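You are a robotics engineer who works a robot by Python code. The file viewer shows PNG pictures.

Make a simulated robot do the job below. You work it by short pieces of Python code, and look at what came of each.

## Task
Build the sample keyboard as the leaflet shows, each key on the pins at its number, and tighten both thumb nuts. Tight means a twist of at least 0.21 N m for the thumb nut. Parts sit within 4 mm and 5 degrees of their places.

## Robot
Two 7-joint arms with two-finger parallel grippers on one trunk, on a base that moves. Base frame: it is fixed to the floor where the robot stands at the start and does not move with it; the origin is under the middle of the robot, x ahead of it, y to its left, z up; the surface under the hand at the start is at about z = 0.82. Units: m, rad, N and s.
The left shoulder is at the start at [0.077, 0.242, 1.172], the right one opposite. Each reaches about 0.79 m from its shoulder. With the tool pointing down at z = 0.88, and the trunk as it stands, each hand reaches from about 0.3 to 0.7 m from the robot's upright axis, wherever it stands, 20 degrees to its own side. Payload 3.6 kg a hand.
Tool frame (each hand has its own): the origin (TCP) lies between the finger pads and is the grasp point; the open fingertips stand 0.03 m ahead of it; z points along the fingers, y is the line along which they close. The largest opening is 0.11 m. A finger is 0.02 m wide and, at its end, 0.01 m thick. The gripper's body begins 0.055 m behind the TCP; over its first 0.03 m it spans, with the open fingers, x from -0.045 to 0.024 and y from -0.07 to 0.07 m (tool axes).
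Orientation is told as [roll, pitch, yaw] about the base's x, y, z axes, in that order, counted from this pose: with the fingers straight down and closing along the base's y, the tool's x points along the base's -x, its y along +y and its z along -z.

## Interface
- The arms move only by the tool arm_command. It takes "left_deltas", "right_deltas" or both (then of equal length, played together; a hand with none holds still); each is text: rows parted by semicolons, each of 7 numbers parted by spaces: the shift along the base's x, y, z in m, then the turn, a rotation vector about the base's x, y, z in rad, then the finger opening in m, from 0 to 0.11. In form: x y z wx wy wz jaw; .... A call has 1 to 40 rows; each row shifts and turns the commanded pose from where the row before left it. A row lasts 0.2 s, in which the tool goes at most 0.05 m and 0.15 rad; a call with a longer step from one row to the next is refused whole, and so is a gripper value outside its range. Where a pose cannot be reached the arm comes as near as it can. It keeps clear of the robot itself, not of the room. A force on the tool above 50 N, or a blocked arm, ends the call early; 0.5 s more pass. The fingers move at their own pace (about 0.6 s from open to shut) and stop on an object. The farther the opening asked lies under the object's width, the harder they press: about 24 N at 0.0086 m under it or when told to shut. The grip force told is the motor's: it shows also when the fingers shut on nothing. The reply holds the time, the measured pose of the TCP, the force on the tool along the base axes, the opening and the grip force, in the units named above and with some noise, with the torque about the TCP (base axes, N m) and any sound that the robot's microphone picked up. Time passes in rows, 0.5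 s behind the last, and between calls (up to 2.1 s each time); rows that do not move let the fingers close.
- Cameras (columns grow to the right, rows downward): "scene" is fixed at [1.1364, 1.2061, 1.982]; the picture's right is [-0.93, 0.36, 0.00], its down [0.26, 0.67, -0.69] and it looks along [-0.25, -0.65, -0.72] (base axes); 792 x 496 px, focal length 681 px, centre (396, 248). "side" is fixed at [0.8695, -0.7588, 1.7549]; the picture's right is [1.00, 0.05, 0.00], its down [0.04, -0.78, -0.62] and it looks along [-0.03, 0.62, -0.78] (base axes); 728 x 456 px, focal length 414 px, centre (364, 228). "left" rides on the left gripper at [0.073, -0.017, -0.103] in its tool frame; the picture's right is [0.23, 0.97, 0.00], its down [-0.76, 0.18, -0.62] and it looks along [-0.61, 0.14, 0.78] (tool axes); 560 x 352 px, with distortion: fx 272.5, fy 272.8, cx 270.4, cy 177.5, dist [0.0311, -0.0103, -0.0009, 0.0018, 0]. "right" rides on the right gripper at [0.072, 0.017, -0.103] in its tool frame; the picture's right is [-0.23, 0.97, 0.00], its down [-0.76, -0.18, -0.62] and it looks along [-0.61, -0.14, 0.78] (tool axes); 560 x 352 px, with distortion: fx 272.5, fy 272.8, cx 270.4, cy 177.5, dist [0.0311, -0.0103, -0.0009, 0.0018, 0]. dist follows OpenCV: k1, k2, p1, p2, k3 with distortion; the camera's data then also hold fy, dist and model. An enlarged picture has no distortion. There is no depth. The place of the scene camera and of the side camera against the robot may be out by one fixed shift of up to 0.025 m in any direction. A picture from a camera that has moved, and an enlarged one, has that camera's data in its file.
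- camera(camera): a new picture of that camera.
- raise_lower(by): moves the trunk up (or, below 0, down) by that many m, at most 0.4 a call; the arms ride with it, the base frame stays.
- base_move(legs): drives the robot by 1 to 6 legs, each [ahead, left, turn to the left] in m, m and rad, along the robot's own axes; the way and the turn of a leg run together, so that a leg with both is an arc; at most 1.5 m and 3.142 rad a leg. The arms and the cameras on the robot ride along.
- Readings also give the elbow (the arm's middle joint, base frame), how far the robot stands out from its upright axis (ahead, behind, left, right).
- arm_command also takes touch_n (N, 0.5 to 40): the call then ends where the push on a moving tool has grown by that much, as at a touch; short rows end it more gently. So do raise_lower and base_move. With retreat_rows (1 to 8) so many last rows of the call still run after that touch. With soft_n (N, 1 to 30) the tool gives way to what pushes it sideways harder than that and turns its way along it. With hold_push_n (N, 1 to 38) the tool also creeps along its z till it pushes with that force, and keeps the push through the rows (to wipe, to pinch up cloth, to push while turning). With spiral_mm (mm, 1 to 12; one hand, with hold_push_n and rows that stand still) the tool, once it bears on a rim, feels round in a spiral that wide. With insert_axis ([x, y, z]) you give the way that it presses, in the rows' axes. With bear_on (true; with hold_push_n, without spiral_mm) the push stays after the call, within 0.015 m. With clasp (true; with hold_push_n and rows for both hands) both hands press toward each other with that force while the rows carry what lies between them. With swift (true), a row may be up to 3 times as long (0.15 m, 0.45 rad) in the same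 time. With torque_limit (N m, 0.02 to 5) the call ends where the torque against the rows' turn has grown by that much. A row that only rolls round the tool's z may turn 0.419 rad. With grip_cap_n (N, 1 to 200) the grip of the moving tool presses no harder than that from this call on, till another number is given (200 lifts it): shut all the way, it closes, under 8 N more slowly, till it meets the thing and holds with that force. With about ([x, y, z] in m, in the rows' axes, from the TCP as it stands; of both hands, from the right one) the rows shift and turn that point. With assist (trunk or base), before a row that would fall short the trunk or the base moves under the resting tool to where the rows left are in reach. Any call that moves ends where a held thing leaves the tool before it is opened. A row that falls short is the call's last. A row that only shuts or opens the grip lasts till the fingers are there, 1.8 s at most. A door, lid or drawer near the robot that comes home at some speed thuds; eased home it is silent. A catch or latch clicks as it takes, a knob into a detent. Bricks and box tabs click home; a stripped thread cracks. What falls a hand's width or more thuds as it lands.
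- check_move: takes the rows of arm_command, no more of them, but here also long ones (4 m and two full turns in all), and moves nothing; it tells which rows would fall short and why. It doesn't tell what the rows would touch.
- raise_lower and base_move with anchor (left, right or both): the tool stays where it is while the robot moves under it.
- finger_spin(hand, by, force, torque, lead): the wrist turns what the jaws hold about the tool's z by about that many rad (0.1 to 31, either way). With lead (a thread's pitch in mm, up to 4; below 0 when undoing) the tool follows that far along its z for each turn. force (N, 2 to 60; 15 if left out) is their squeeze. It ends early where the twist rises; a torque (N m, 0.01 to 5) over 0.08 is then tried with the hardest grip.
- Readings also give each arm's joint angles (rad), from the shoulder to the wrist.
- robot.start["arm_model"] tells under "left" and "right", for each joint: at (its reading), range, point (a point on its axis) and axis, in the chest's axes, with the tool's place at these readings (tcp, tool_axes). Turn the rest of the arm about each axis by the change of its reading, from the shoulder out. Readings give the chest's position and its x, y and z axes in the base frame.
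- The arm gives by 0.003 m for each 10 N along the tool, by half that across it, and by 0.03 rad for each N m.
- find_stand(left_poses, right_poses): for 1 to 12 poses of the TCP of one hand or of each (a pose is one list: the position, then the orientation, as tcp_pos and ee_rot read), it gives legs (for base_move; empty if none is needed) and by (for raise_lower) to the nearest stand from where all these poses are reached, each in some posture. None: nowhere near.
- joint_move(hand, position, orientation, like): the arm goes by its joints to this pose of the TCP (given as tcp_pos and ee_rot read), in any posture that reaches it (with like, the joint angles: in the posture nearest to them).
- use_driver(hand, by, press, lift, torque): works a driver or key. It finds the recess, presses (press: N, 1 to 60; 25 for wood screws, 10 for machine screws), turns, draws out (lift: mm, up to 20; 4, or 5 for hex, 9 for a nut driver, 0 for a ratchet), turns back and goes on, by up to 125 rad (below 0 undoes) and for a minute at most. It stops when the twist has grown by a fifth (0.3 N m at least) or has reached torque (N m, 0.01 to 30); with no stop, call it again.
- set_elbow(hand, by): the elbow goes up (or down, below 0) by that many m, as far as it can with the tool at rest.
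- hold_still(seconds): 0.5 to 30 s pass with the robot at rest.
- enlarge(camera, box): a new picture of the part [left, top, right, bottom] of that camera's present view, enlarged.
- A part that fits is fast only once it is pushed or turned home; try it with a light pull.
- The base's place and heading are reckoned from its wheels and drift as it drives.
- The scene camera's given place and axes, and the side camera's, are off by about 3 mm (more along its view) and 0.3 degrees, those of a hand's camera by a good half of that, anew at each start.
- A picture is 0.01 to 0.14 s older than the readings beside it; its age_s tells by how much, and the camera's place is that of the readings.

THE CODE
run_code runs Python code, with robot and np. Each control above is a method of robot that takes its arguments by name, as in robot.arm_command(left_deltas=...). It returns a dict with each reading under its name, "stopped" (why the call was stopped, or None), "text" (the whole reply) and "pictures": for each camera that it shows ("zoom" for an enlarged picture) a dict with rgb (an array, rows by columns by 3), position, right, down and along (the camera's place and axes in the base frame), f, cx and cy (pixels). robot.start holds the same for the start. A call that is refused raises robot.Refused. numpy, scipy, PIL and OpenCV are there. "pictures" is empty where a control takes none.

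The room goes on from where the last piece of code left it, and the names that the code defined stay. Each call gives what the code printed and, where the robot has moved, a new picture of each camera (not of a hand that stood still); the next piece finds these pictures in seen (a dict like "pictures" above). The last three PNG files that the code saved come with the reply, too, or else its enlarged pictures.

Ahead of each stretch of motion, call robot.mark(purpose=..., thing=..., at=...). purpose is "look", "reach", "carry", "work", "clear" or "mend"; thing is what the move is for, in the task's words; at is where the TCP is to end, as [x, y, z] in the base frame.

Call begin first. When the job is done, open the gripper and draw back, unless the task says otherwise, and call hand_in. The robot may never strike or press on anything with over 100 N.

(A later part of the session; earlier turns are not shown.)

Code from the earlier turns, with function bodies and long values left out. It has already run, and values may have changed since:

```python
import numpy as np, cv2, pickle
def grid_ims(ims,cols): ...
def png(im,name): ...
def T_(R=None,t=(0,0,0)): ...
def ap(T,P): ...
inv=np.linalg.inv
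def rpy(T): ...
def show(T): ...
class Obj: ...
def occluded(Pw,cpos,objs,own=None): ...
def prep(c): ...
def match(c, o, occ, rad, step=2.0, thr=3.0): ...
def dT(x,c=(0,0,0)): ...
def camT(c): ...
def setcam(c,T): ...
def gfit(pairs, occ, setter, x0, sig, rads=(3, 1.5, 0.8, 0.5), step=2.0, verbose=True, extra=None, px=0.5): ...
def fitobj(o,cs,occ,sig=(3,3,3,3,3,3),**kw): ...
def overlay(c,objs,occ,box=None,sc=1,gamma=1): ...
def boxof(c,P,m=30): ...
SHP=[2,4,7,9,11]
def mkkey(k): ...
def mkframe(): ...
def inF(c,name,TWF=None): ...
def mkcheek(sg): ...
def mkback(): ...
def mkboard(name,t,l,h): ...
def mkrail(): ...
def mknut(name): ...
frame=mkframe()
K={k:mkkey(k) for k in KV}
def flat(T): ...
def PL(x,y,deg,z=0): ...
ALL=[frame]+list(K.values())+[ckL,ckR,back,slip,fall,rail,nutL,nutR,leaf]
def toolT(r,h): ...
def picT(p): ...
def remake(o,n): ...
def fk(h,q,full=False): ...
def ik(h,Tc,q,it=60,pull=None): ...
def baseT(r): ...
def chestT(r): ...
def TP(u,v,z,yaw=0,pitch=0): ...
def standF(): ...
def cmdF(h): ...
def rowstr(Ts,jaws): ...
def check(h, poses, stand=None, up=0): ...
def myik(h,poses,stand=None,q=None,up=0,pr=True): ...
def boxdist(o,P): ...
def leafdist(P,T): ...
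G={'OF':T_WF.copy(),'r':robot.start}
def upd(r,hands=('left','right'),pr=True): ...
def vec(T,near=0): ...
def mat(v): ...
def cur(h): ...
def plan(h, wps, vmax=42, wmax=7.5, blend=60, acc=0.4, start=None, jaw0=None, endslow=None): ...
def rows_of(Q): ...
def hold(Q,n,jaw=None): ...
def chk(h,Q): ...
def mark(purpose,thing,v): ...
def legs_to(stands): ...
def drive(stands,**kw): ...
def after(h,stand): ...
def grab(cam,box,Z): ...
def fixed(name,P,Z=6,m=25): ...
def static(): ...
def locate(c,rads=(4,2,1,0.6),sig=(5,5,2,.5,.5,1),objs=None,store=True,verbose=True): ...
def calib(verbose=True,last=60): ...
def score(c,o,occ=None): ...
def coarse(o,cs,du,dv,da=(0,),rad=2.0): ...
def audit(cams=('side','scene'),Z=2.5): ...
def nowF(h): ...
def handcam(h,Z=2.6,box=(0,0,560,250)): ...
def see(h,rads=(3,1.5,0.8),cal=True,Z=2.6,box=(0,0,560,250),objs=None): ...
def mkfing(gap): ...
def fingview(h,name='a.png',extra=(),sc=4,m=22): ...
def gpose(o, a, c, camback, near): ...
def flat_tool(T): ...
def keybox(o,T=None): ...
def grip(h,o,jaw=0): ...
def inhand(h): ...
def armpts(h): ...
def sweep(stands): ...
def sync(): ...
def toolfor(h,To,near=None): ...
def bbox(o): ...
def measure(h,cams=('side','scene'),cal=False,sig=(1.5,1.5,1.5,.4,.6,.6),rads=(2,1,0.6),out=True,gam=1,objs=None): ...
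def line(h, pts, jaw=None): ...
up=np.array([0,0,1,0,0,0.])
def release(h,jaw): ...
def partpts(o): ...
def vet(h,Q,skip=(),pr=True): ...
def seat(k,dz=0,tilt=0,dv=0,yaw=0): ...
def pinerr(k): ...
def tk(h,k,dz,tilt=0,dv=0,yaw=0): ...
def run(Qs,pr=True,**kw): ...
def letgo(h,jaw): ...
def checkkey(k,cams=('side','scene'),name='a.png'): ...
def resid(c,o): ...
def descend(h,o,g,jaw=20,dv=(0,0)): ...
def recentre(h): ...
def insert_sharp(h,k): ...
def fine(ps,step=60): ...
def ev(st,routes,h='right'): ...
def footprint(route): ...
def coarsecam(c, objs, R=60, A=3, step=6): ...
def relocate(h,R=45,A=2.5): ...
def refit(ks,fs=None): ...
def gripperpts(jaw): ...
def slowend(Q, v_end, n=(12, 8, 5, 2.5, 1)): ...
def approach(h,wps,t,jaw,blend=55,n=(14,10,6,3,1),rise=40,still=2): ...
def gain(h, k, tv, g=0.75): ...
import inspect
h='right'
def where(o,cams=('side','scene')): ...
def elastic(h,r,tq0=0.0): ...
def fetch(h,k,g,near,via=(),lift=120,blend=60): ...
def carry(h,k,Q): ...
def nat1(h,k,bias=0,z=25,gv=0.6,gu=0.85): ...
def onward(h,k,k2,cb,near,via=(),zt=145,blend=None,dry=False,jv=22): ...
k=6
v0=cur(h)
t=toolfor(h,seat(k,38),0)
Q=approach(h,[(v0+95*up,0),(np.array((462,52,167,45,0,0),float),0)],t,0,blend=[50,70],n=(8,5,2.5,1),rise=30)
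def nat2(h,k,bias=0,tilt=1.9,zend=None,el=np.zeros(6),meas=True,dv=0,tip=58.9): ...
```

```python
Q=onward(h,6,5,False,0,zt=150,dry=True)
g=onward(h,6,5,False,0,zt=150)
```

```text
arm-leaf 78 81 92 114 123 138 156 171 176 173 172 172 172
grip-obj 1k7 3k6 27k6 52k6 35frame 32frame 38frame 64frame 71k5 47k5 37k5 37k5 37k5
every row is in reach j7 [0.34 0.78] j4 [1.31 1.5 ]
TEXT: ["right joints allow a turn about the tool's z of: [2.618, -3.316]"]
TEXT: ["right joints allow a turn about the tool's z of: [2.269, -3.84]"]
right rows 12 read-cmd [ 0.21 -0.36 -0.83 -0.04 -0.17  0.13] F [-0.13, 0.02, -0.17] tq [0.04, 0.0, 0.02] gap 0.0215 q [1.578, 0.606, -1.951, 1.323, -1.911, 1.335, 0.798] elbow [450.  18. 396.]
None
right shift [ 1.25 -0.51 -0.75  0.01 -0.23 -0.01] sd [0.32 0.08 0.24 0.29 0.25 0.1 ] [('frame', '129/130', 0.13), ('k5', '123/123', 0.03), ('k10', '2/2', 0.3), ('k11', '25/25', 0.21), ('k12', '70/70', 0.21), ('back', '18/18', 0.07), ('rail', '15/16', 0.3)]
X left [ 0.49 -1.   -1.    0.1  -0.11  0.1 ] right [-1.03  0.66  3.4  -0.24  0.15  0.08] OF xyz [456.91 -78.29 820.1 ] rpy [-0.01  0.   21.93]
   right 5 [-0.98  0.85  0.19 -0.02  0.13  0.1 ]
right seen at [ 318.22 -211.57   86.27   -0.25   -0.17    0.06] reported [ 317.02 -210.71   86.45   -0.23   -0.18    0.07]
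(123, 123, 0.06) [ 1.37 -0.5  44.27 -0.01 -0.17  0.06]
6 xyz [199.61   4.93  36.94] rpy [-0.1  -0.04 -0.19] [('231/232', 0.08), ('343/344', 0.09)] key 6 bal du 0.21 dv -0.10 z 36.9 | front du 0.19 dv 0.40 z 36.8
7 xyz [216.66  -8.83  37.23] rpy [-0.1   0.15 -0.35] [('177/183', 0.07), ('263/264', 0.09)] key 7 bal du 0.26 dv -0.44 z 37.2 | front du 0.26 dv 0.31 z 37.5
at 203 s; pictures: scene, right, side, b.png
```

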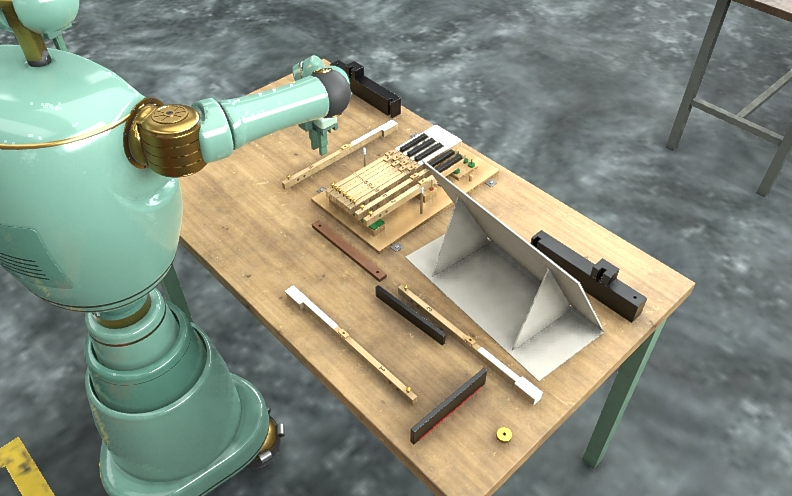

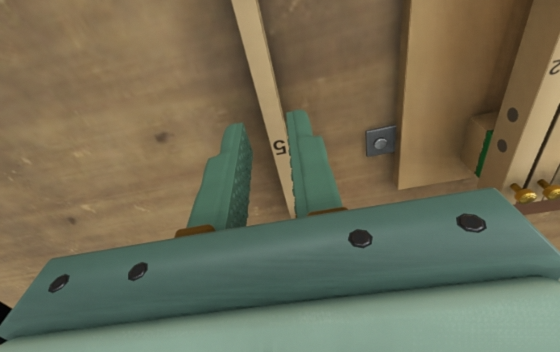

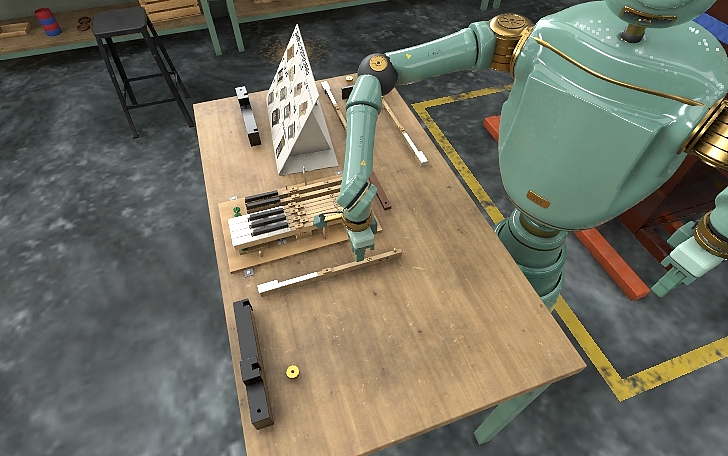

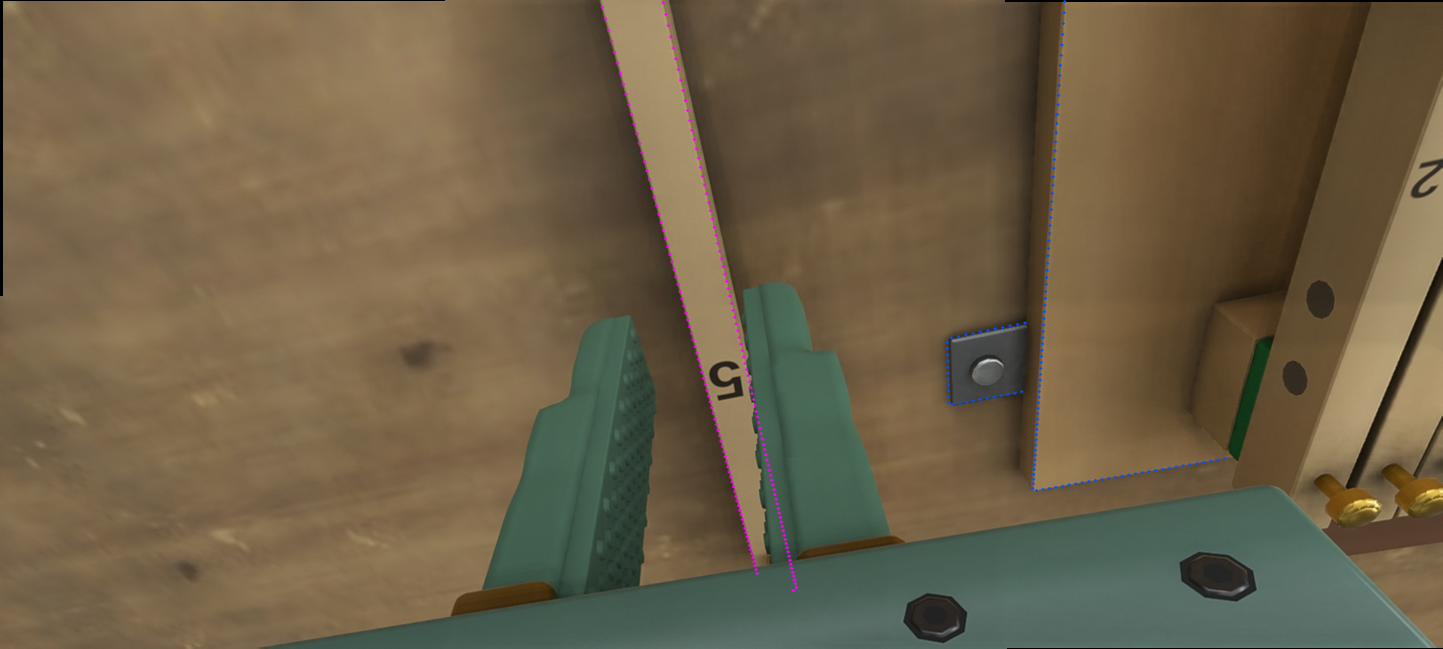

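```python
def fetch(h,k,g,near,via=(),lift=120,blend=60,aim=(0,0)):
    o=K[k]; c=descend(h,o,g,22)
    r=grip(h,o); assert abs(r[h+'_finger_gap']*1000-11.4)<1.3; recentre(h); print(inhand(h))
    v0=cur(h); t=toolfor(h,seat(k,38),near)+np.r_[aim,0,0,0,0]
    Q=approach(h,[(v0+lift*up,0)]+[(np.array(w,float),0) for w in via],t,0,blend=blend,n=(8,5,2.5,1),rise=30)
    vet(h,Q); return Q
k=5
Q=fetch(h,k,g,0,lift=125,blend=45,aim=(0.4,-0.5))
o=K[k]; PP=partpts(o); dmin=min(boxdist(frame,ap(mat(q)@G['inhand'][h],PP)).min() for q in Q[:-7]); print('frame clearance',dmin)
assert dmin>15
r=carry(h,k,Q)
```

```text
right shift [-0.07  0.    0.    0.   -0.02 -0.02] sd [0.24 0.05 0.14 0.11 0.11 0.07] [('frame', '129/130', 0.12), ('k5', '123/123', 0.04), ('k11', '25/25', 0.24), ('k12', '70/70', 0.19), ('back', '18/18', 0.06), ('rail', '15/16', 0.22)]
right seen at [ 318.13 -211.57   86.27   -0.26   -0.17    0.04] reported [ 317.02 -210.71   86.45   -0.23   -0.18    0.07]
k5 match 123 123 0.05
TEXT: ["right joints allow a turn about the tool's z of: [2.269, -3.665]"]
right rows 6 read-cmd [ 0.14  1.41 -0.55 -0.03 -0.26  0.08] F [0.7, -0.8, -0.3] tq [-0.02, -0.01, 0.0] gap 0.0215 q [1.477, 0.562, -1.943, 1.215, -1.911, 1.257, 0.782] elbow [451.   7. 367.]
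right shift [-1.05  1.03 -0.57  0.01 -0.02  0.  ] sd [0.53 0.06 0.18 0.12 0.11 0.08] [('frame', '86/92', 0.09), ('k5', '111/114', 0.04), ('back', '13/13', 0.14)]
right seen at [ 315.79 -210.04   41.43   -0.27   -0.26    0.07] reported [ 315.85 -208.8    41.63   -0.23   -0.27    0.11]
match 114 114 0.05 err [-1.05  1.03 -0.57 -0.03 -0.26  0.07]
TEXT: ["right joints allow a turn about the tool's z of: [2.269, -3.665]"]
gap 0.0113 24.0 F [-1.0, 0.5, 0.6]
tool in part: xyz [80.94  0.   41.43] rpy [0.   0.07 0.  ]
arm-leaf 170 170 172 178 184 178 162 144 130 117 85 81 81 80 80 80 80 80
grip-obj 45frame 46frame 57frame 87frame 94frame 72frame 51frame 46frame 51frame 76k9 63k4 46k4 38k4 33k4 30k4 29k4 29k4 29k4
part-leaf 395 395 394 392 383 349 311 273 235 197 165 163 164 164 164 164 164 164
part-obj 36ckR 36ckR 36ckR 40ckR 68ckR 65frame 35frame 28frame 47frame 50k8 36k6 20k4 12k4 7k4 5k4 4k4 4k4 4k4
part-chest 291 290 288 285 282 285 292 301 312 326 340 343 343 343 344 344 344 344
every row is in reach j7 [0.77 0.34] j4 [1.2  1.52]
frame clearance 28.038163401368287
TEXT: ["right joints allow a turn about the tool's z of: [2.618, -3.316]"]
right rows 17 read-cmd [-0.43  0.16  0.78 -0.26  0.07  0.17] F [-0.16, 0.21, -0.61] tq [-0.01, 0.01, 0.01] gap 0.0113 q [1.761, 1.119, -2.108, 1.429, -1.836, 1.328, 0.349] elbow [496. 171. 427.]
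None
right shift [ 0.04  1.47  1.18  0.12 -0.03  0.09] sd [0.06 0.03 0.06 0.04 0.07 0.04] [('frame', '275/295', 0.06), ('k2', '147/147', 0.08), ('k3', '24/24', 0.12), ('k4', '63/65', 0.15), ('k6', '51/51', 0.11), ('k7', '95/95', 0.08), ('k8', '86/86', 0.16), ('k9', '120/123', 0.06), ('k10', '134/140', 0.25), ('k11', '168/175', 0.05), ('k12', '162/174', 0.47), ('back', '33/33', 0.03), ('slip', '8/18', 0.69)]
right seen at [280.76  19.66 117.51  -0.21   0.14   0.22] reported [280.44  20.55 117.46  -0.22   0.06   0.28]
[('side', 'k5', '338/368', 0.15), ('scene', 'k5', '315/349', 0.09), ('right', 'k5', '69/69', 0.07)] sd [0.1  0.06 0.07 0.36 0.05 0.05]
k5 by hand xyz [199.71  20.05  76.3 ] rpy [ 0.14  0.16 -0.21] | fitted xyz [199.89  20.08  76.03] rpy [-0.01  0.34  0.04]
tool in part: xyz [80.63 -0.48 41.95] rpy [ 0.15 -0.11 -0.24]
key 5 bal du 0.49 dv 1.28 z 76.0 | front du 0.49 dv 1.18 z 76.9
at 209 s; pictures: scene, right, side, b.png, a.png
```

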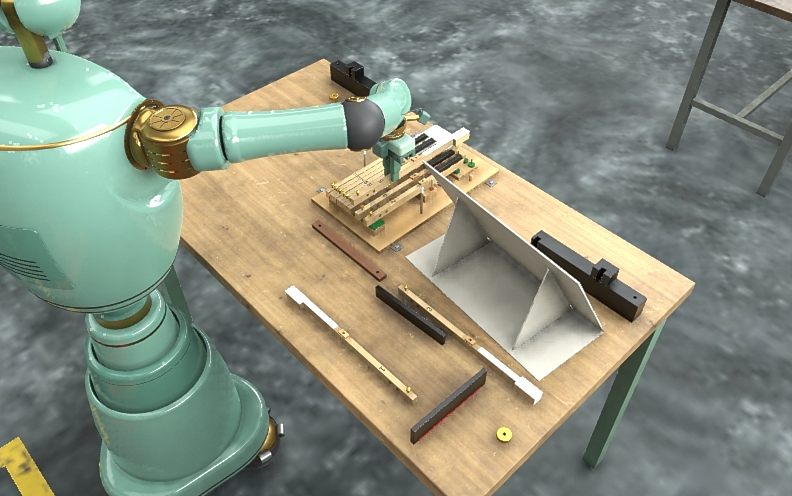

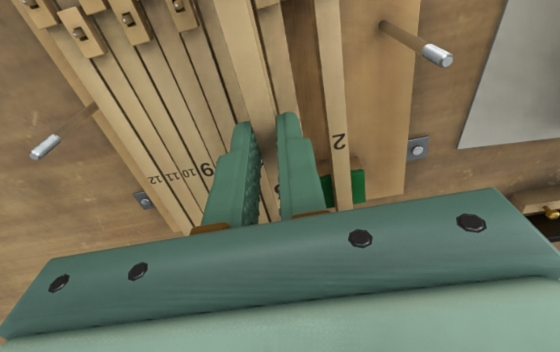

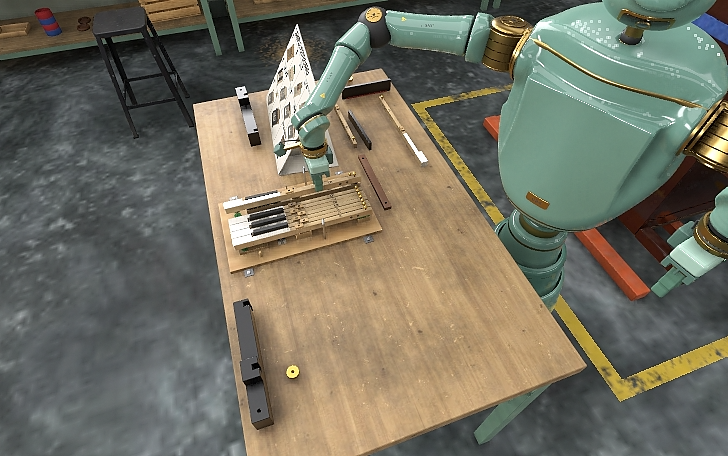

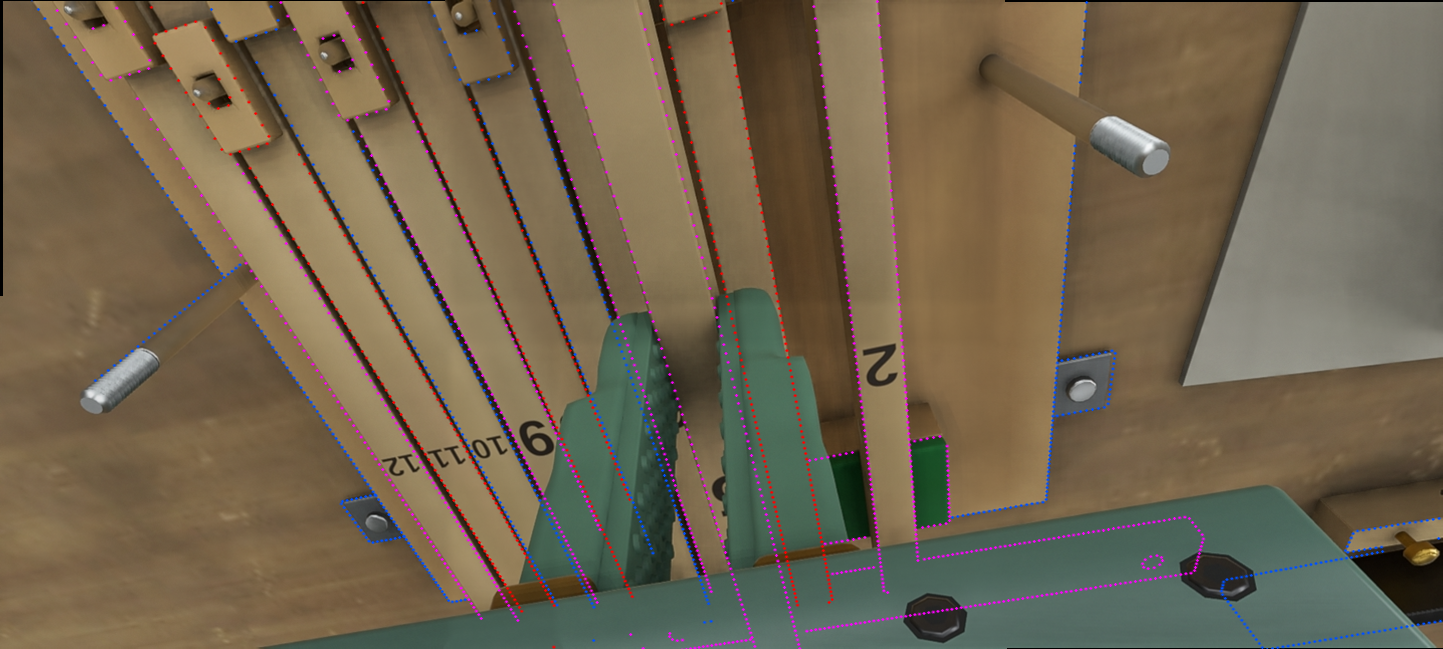

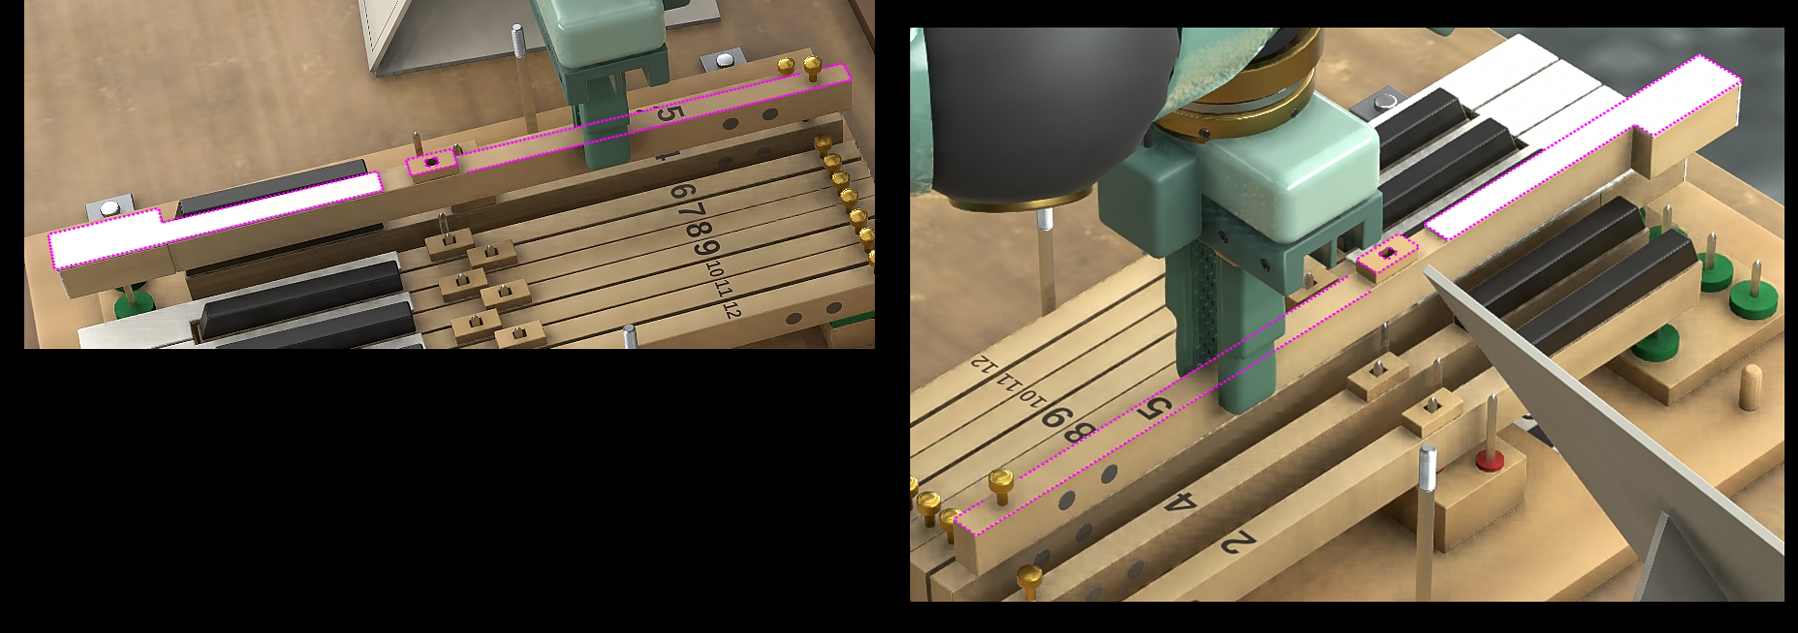

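```python
r=nat1(h,k,0.4,gv=0.3,gu=0.6)
```

```text
TEXT: ["right joints allow a turn about the tool's z of: [2.618, -3.316]"]
right rows 9 read-cmd [ 0.84 -1.76 -0.07  0.15 -0.15  0.16] F [0.24, -0.14, -1.24] tq [0.01, -0.06, -0.02] gap 0.0113 q [1.719, 1.098, -2.1, 1.391, -1.808, 1.304, 0.337] elbow [498. 167. 422.]
stopped None
right shift [-0.12 -0.84  0.   -0.18  0.02  0.02] sd [0.06 0.03 0.06 0.04 0.07 0.04] [('frame', '244/260', 0.04), ('k2', '135/135', 0.05), ('k3', '21/21', 0.08), ('k4', '65/67', 0.19), ('k6', '44/44', 0.15), ('k7', '89/89', 0.11), ('k8', '85/85', 0.17), ('k9', '119/122', 0.06), ('k10', '130/136', 0.24), ('k11', '161/166', 0.06), ('k12', '160/160', 0.49), ('back', '23/23', 0.02), ('slip', '2/3', 0.72), ('rail', '6/15', 0.53)]
right seen at [279.77  18.49 104.7   -0.19  -0.1   -0.54] reported [280.38  18.3  104.58  -0.21  -0.08  -0.5 ]
[('side', 'k5', '368/368', 0.1), ('scene', 'k5', '319/345', 0.1), ('right', 'k5', '69/70', 0.13)] sd [0.1  0.05 0.06 0.36 0.05 0.05]
k5 by hand xyz [199.46  18.7   62.14] rpy [-0.25 -0.43  0.06] | fitted xyz [199.52  18.72  62.15] rpy [-0.4  -0.39  0.  ]
tool in part: xyz [80.54 -0.53 41.99] rpy [ 0.29 -0.15 -0.19]
key 5 bal du 0.12 dv -0.08 z 62.2 | front du 0.12 dv -0.09 z 61.1
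at 211 s; pictures: scene, right, side, b.png, a.png
```

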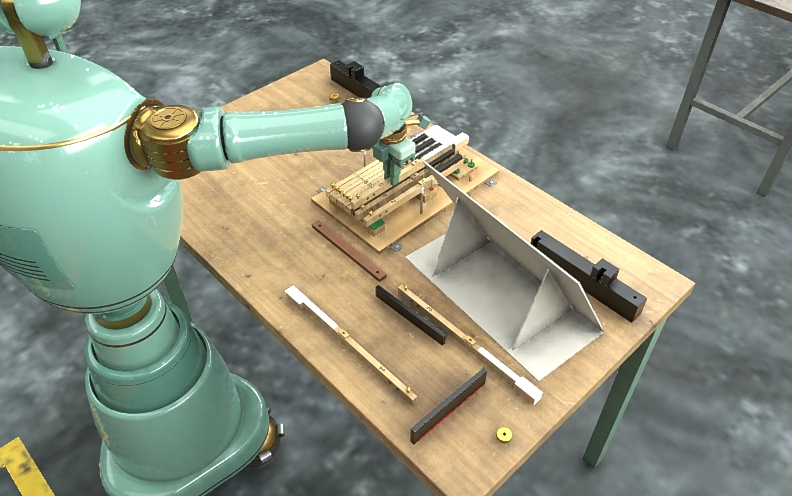

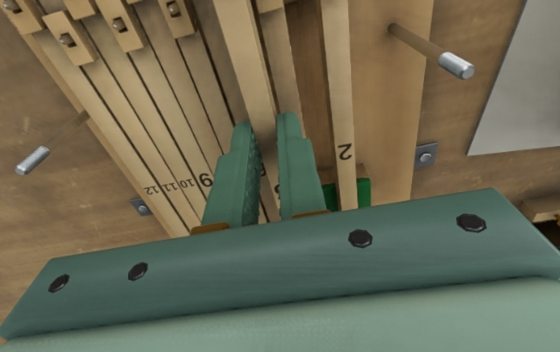

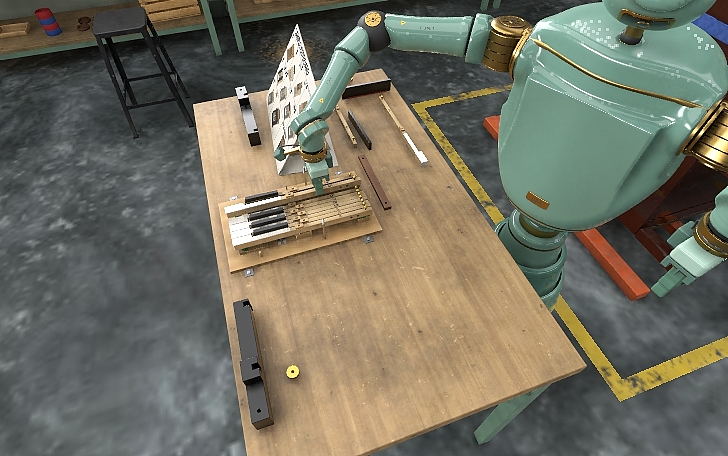

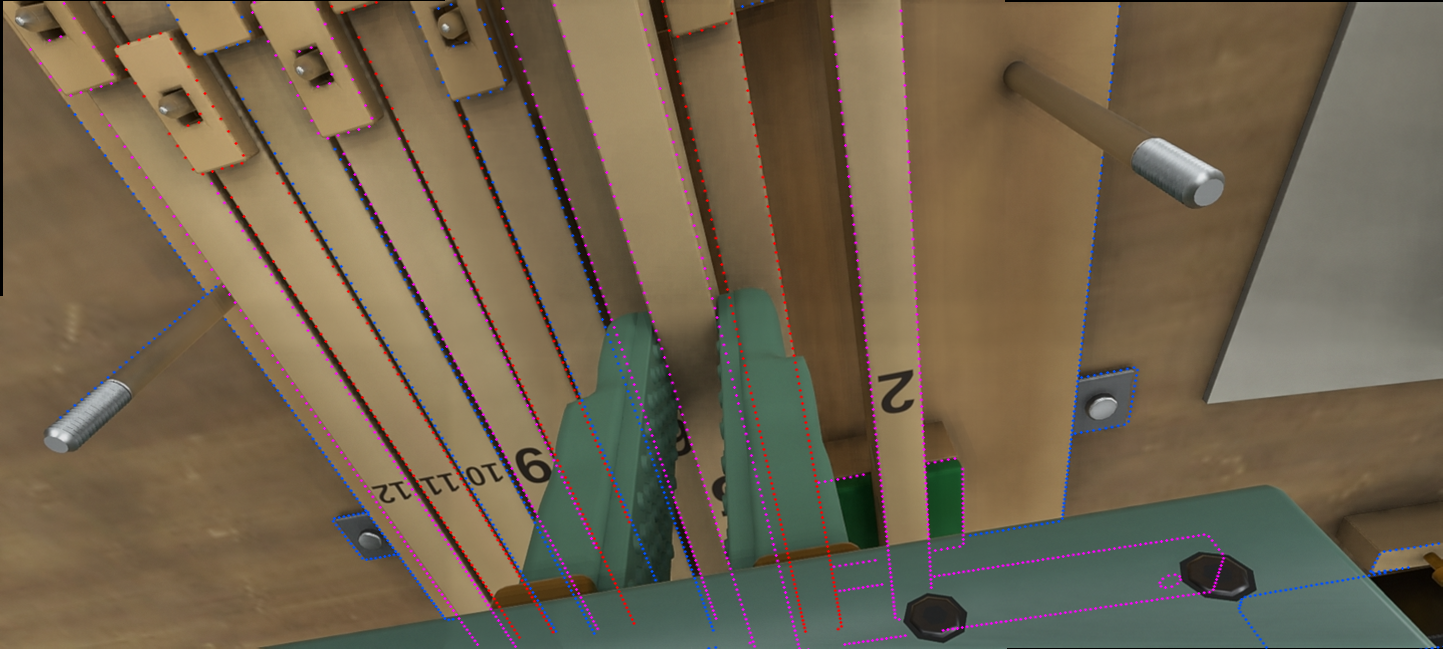

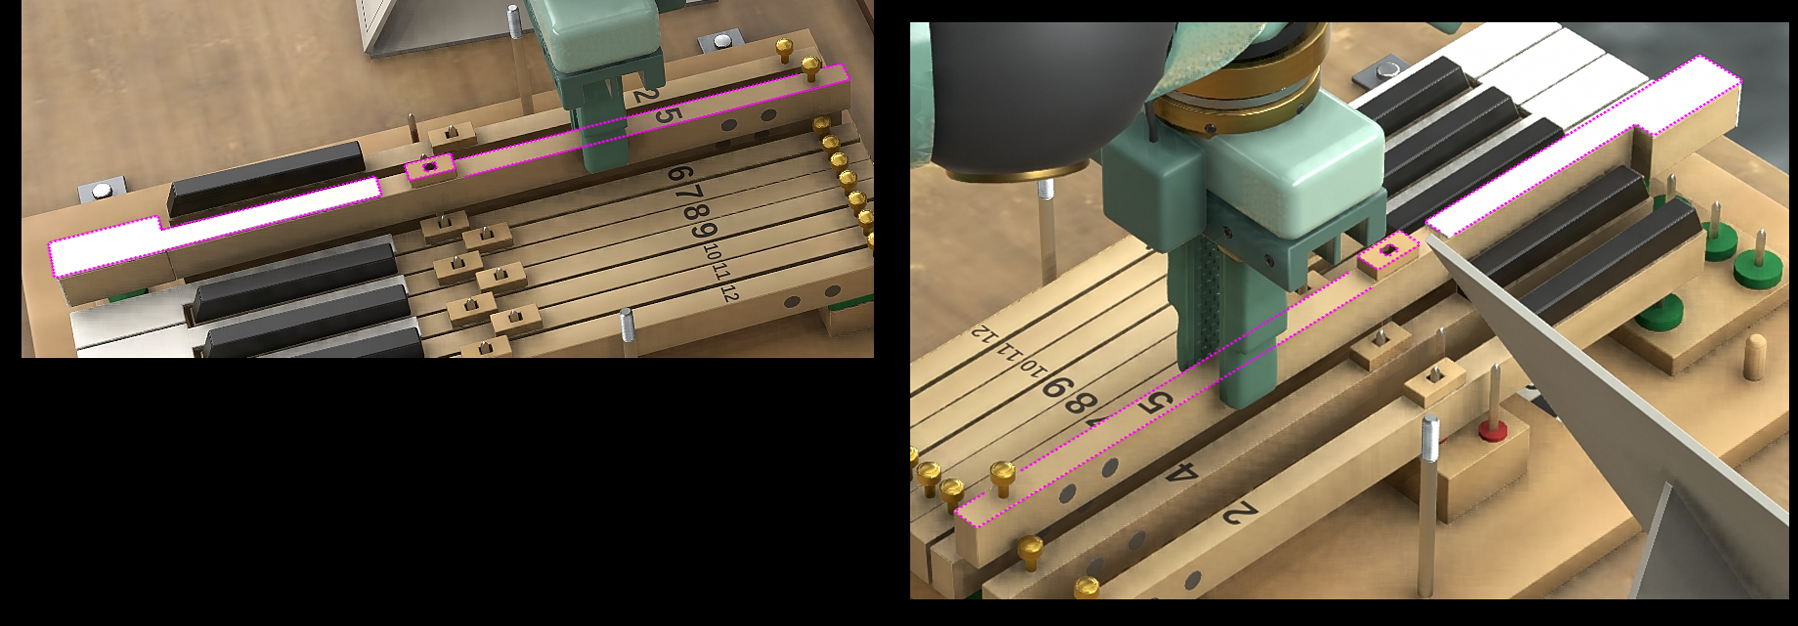

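```python
r=nat2(h,k,0.35,dv=0.1,tip=59.5,tilt=2.0)
```

```text
zend 7.82015722408606
TEXT: ["right joints allow a turn about the tool's z of: [2.618, -3.316]"]
right rows 12 read-cmd [-0.36  1.12  0.03  0.14 -0.16 -0.16] F [0.14, -0.22, -0.98] tq [-0.01, 0.01, 0.12] gap 0.0113 q [1.672, 1.059, -2.093, 1.325, -1.768, 1.3, 0.3] elbow [490. 154. 417.]
stopped None 
right shift [-0.22  0.38  0.13  0.1  -0.05 -0.03] sd [0.06 0.03 0.06 0.05 0.07 0.05] [('frame', '182/194', 0.04), ('k2', '123/128', 0.05), ('k3', '18/18', 0.09), ('k4', '59/61', 0.18), ('k6', '38/38', 0.14), ('k7', '81/81', 0.07), ('k8', '87/87', 0.15), ('k9', '125/128', 0.08), ('k10', '132/138', 0.19), ('k11', '152/154', 0.06), ('k12', '137/137', 0.48), ('back', '16/16', 0.02)]
right seen at [278.58  18.54  89.63  -0.17   0.19  -2.34] reported [279.06  19.17  89.41  -0.18   0.15  -2.27]
[('side', 'k5', '355/368', 0.1), ('scene', 'k5', '259/292', 0.11), ('right', 'k5', '69/69', 0.11)] sd [0.1  0.05 0.07 0.36 0.06 0.06]
k5 by hand xyz [199.7   18.97  44.58] rpy [-0.1  -2.19  0.02] | fitted xyz [199.59  18.96  44.67] rpy [-0.22 -2.2  -0.08]
tool in part: xyz [80.65 -0.47 41.88] rpy [ 0.41 -0.14 -0.09]
key 5 bal du 0.19 dv 0.16 z 44.7 | front du 0.31 dv 0.38 z 38.9
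at 213 s; pictures: scene, right, side, b.png, a.png
```

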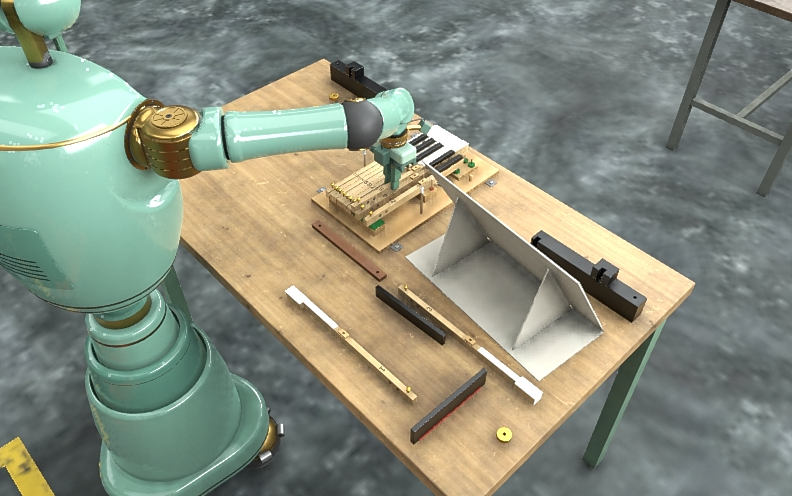

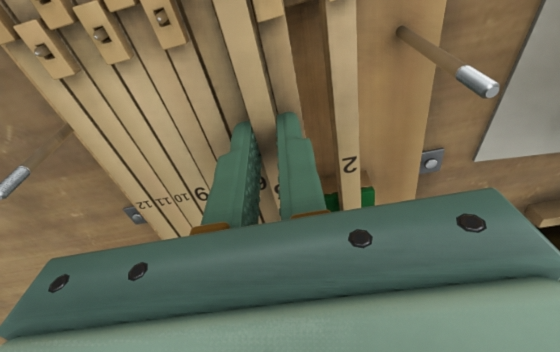

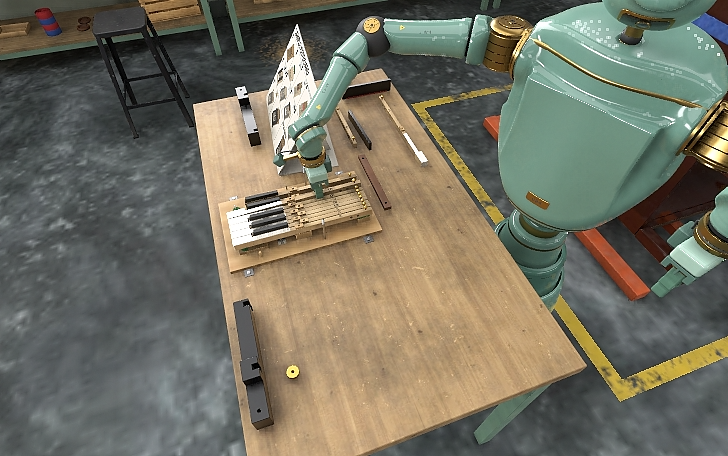

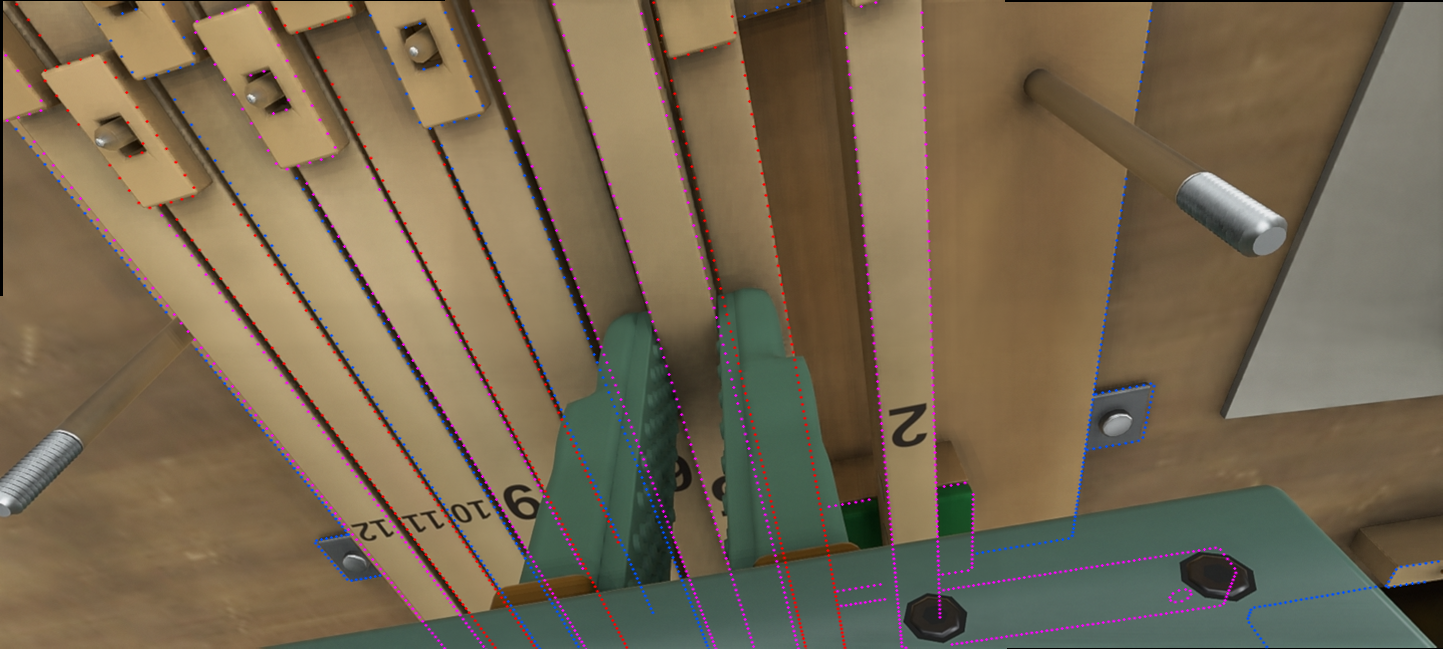

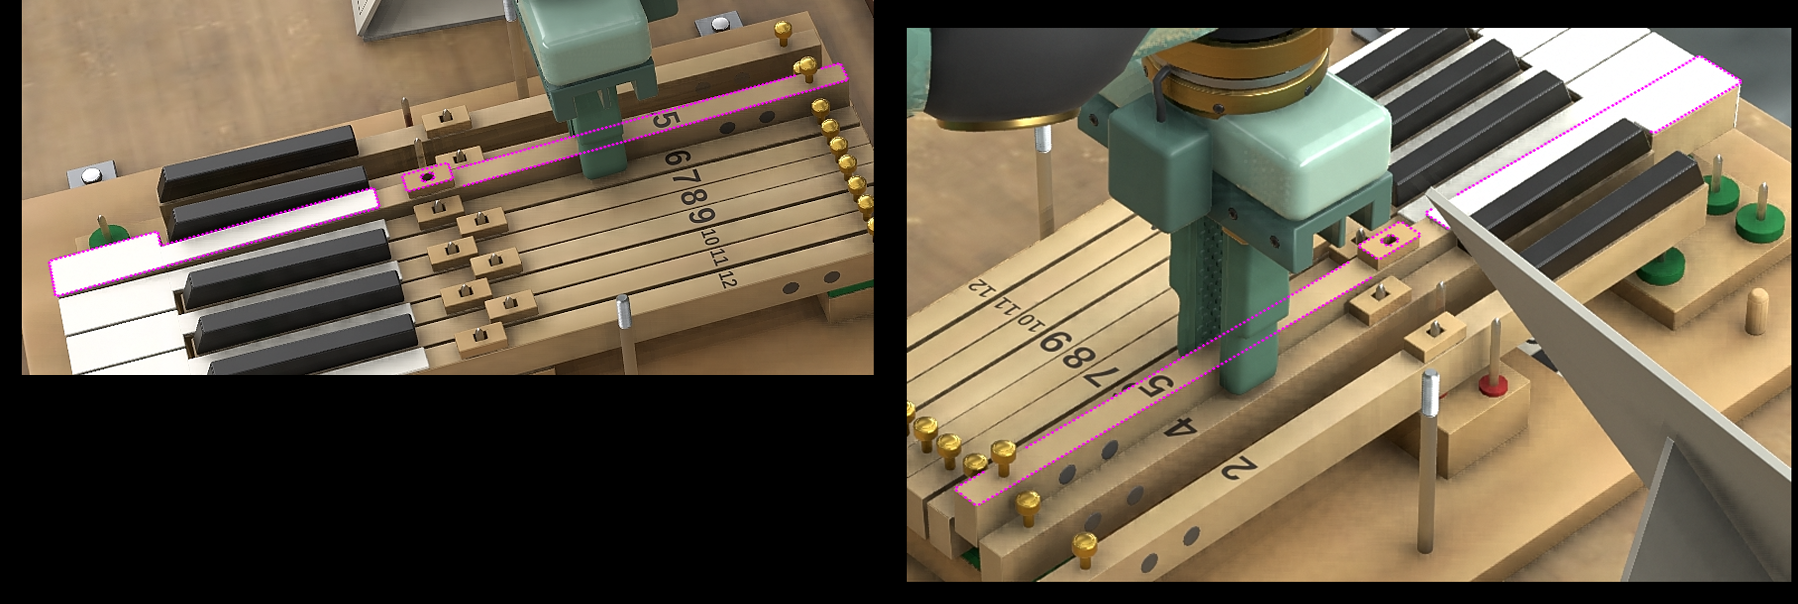

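```python
Q=onward(h,5,3,True,90,via=[(475,60,150,55,0,0),(495,270,150,85,0,0)],dry=True); print(np.round(Q[:,:4]))
g3=gpose(K[3],82,42,True,90)
hd=G['held'].pop(h); vet(h,np.array([np.r_[g3+z*up,22] for z in (100,45,20,0)])); G['held'][h]=hd
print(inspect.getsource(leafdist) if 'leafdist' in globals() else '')
```

```text
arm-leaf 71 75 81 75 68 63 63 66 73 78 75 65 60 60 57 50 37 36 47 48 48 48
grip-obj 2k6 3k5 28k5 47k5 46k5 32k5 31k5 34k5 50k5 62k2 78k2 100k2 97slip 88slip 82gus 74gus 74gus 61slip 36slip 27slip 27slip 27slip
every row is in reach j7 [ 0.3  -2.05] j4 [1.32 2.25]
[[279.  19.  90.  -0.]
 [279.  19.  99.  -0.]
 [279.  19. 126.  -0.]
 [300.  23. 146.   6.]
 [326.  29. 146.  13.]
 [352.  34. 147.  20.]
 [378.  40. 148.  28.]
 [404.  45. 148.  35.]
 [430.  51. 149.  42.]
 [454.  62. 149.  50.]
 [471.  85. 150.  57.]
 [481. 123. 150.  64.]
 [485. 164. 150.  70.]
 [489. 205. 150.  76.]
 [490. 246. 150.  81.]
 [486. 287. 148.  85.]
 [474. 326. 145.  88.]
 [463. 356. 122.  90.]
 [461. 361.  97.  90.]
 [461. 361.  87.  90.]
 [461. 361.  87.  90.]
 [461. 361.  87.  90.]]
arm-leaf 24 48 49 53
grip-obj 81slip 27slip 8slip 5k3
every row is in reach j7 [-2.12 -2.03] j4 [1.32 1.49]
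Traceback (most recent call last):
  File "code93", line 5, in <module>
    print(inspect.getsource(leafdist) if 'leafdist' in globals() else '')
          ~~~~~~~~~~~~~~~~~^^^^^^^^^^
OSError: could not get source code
at 213 s; pictures: scene, side
```

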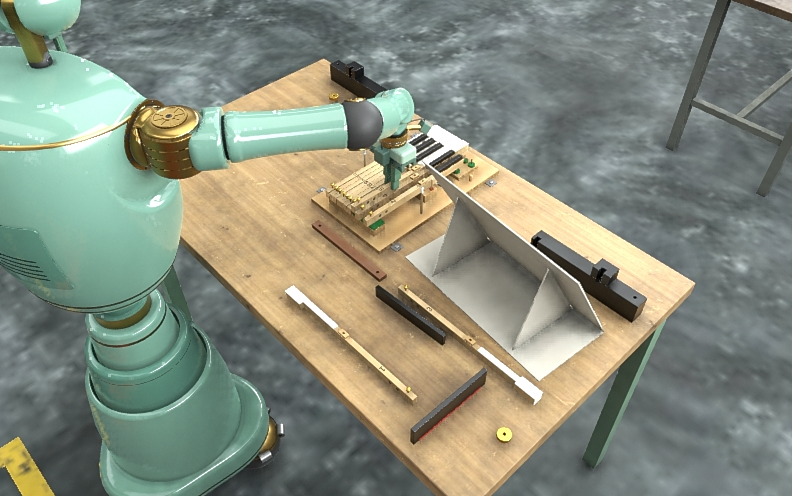

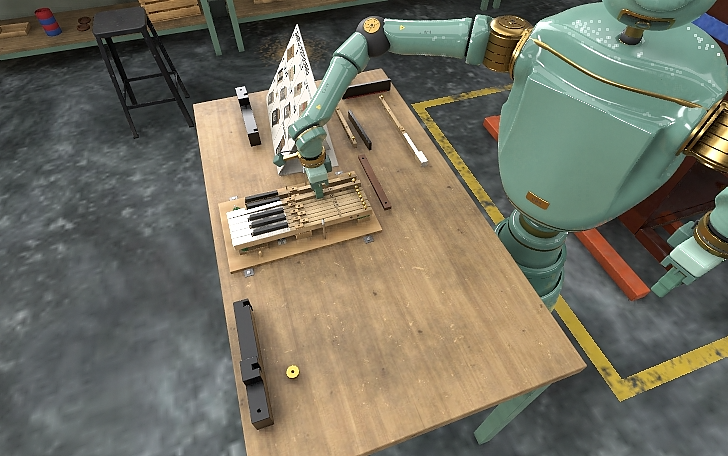

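```python
def onward(h,k,k2,cb,near,via=(),zt=145,blend=None,dry=False,pre=100,preoff=(0,0)):
    v0=cur(h); o=K[k2]; g=gpose(o,82,42,cb,near)
    top=np.r_[v0[:2],zt,v0[3],0,0]
    wps=[(top,17)]+[(np.array(w,float),22) for w in via]+[(g+pre*up+np.r_[preoff,0,0,0,0],22),(g+45*up,22)]
    mk=lambda **kw: hold(plan(h,wps,blend=blend or [25]+[70]*len(via)+[45],**kw),2)
    if dry:
        hd=G['held'].pop(h); Q=mk(jaw0=17); vet(h,Q); G['held'][h]=hd; return Q
    mark('clear','key %d'%k,top); letgo(h,17); K[k].T=seat(k)
    mark('reach','key %d'%k2,g)
    Q=mk(); s=chk(h,Q); assert 'every row is in reach' in s,s
    r=run({h:Q}); print(r['stopped'])
    c=see(h); print(resid(c,o), np.round(cur(h)-g,2))
    fs=refit([k]+[j for j in (k-1,k+1) if j in SHP])
    png(overlay(c,[o,frame],ALL),'b.png')
    png(grid_ims([overlay(q,[K[k]],ALL) for q in fs],2),'a.png')
    return g
kw3=dict(via=[(475,55,140,55,0,0),(495,265,115,87,0,0)],pre=62,preoff=(3,-5),blend=[25,70,70,22])
Q=onward(h,5,3,True,90,dry=True,**kw3); print(np.round(Q[:,:4]))
# the carry back, on paper
sv=(G['held'].pop(h),G['inhand'][h].copy(),K[3].T.copy())
G['held'][h]=K[3]; G['inhand'][h]=inv(mat(np.r_[g3,0]))@K[3].T
t=toolfor(h,seat(3,38),180)
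for via in ([(492,300,112,90,0,0),(470,-30,150,92,0,0),(400,-55,165,140,0,0)],[(492,300,112,90,0,0),(468,-45,152,95,0,0),(385,-45,165,145,0,0)]):
    wps=[(g3+55*up,0)]+[(np.array(w,float),0) for w in via]+[(t+46.5*up,0),(t+16.5*up,0)]
    Q=plan(h,wps,blend=[25,60,60,60,28],start=g3,jaw0=0); vet(h,Q)
K[3].T=sv[2]; G['held'][h]=sv[0]; G['inhand'][h]=sv[1]
```

```text
arm-leaf 71 75 81 76 69 66 66 69 77 84 84 77 69 70 71 70 63 52 49 48 48 48
grip-obj 2k6 3k5 27k5 46k5 44k5 31k5 26k5 26k5 39k5 52k2 64k2 79k2 88rail 67slip 58k3 51k3 49slip 45slip 34slip 27slip 27slip 27slip
every row is in reach j7 [ 0.3  -2.04] j4 [1.32 2.23]
[[279.  19.  90.  -0.]
 [279.  19.  99.  -0.]
 [279.  19. 125.  -0.]
 [298.  22. 144.   5.]
 [323.  27. 144.  12.]
 [349.  32. 143.  20.]
 [374.  36. 143.  27.]
 [399.  41. 142.  34.]
 [424.  46. 141.  41.]
 [448.  53. 140.  48.]
 [466.  72. 138.  55.]
 [478. 103. 134.  62.]
 [483. 142. 130.  68.]
 [487. 181. 125.  74.]
 [490. 221. 120.  80.]
 [489. 260. 116.  85.]
 [483. 299. 111.  88.]
 [471. 336. 106.  89.]
 [463. 357.  95.  90.]
 [461. 361.  87.  90.]
 [461. 361.  87.  90.]
 [461. 361.  87.  90.]]
arm-leaf 53 50 48 57 67 69 68 66 71 89 116 148 151 143 139 135 131 128 125 122 116 95 75 61 54 53
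grip-obj 12slip 13slip 21slip 42slip 49slip 55slip 60slip 69slip 89rail 78k2 70k5 67k5 71k5 67k9 62k9 60k10 59k10 61k10 62k12 57k5 53k5 57k5 64k5 60frame 41frame 36k5
part-leaf 177 172 160 159 168 170 168 166 163 161 159 155 132 94 58 25 19 44 77 109 131 147 149 141 134 135
part-obj 22slip 22slip 23slip 27fall 23fall 28fall 48slip 53slip 57slip 63slip 68slip 70k5 61k5 48k5 34k5 29k5 32k5 26frame 31frame 50k10 49k5 41k5 35k5 34k5 22k5 18k5
part-chest 400 400 399 374 343 318 299 282 268 257 248 243 238 234 229 226 224 224 229 242 261 284 309 337 351 352
right hand would fall short: row 12, 13, 14, 15, 16, 17, 18, 19, 20, 21, 22, 23, 24 (row 12: the arm is stretched; short by 0.004 m and 0.0 rad; no clear posture reaches the last pose from here; it does with the base 0.2 m ahead and 0.0 to the left; with assist the robot looks for a place from which the rows are in reach) j7 [-2.   -2.93] j4 [1.32 2.3 ]
arm-leaf 53 50 48 56 66 69 68 66 71 89 116 149 152 140 137 133 130 127 124 121 117 96 76 61 54 53
grip-obj 12slip 13slip 21slip 42slip 49slip 55slip 60slip 69slip 89rail 78k2 70k5 67k5 72k5 68k9 62k10 59k10 58k10 60k10 60k5 56k5 54k5 57k5 64k5 60frame 41frame 36k5
part-leaf 177 172 160 158 168 168 165 161 158 154 150 146 132 94 57 23 16 41 76 110 133 148 150 141 134 135
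part-obj 22slip 22slip 23slip 27fall 23fall 29fall 48slip 53slip 58slip 64slip 71slip 69k5 62k5 47k5 33k5 29k5 31k5 25frame 32frame 50k10 50k5 42k5 35k5 34k5 22k5 18k5
part-chest 400 400 399 374 343 318 298 281 266 254 245 239 236 233 230 228 228 229 233 244 261 284 309 337 351 352
right hand would fall short: row 12, 13, 14, 15, 16, 17, 18, 19, 20, 21, 22, 23, 24 (row 12: the arm is stretched; short by 0.003 m and 0.0 rad; no clear posture reaches the last pose from here; it does with the base 0.2 m ahead and 0.0 to the left; with assist the robot looks for a place from which the rows are in reach) j7 [-2.   -2.93] j4 [1.32 2.29]
at 213 s; pictures: scene, side
```

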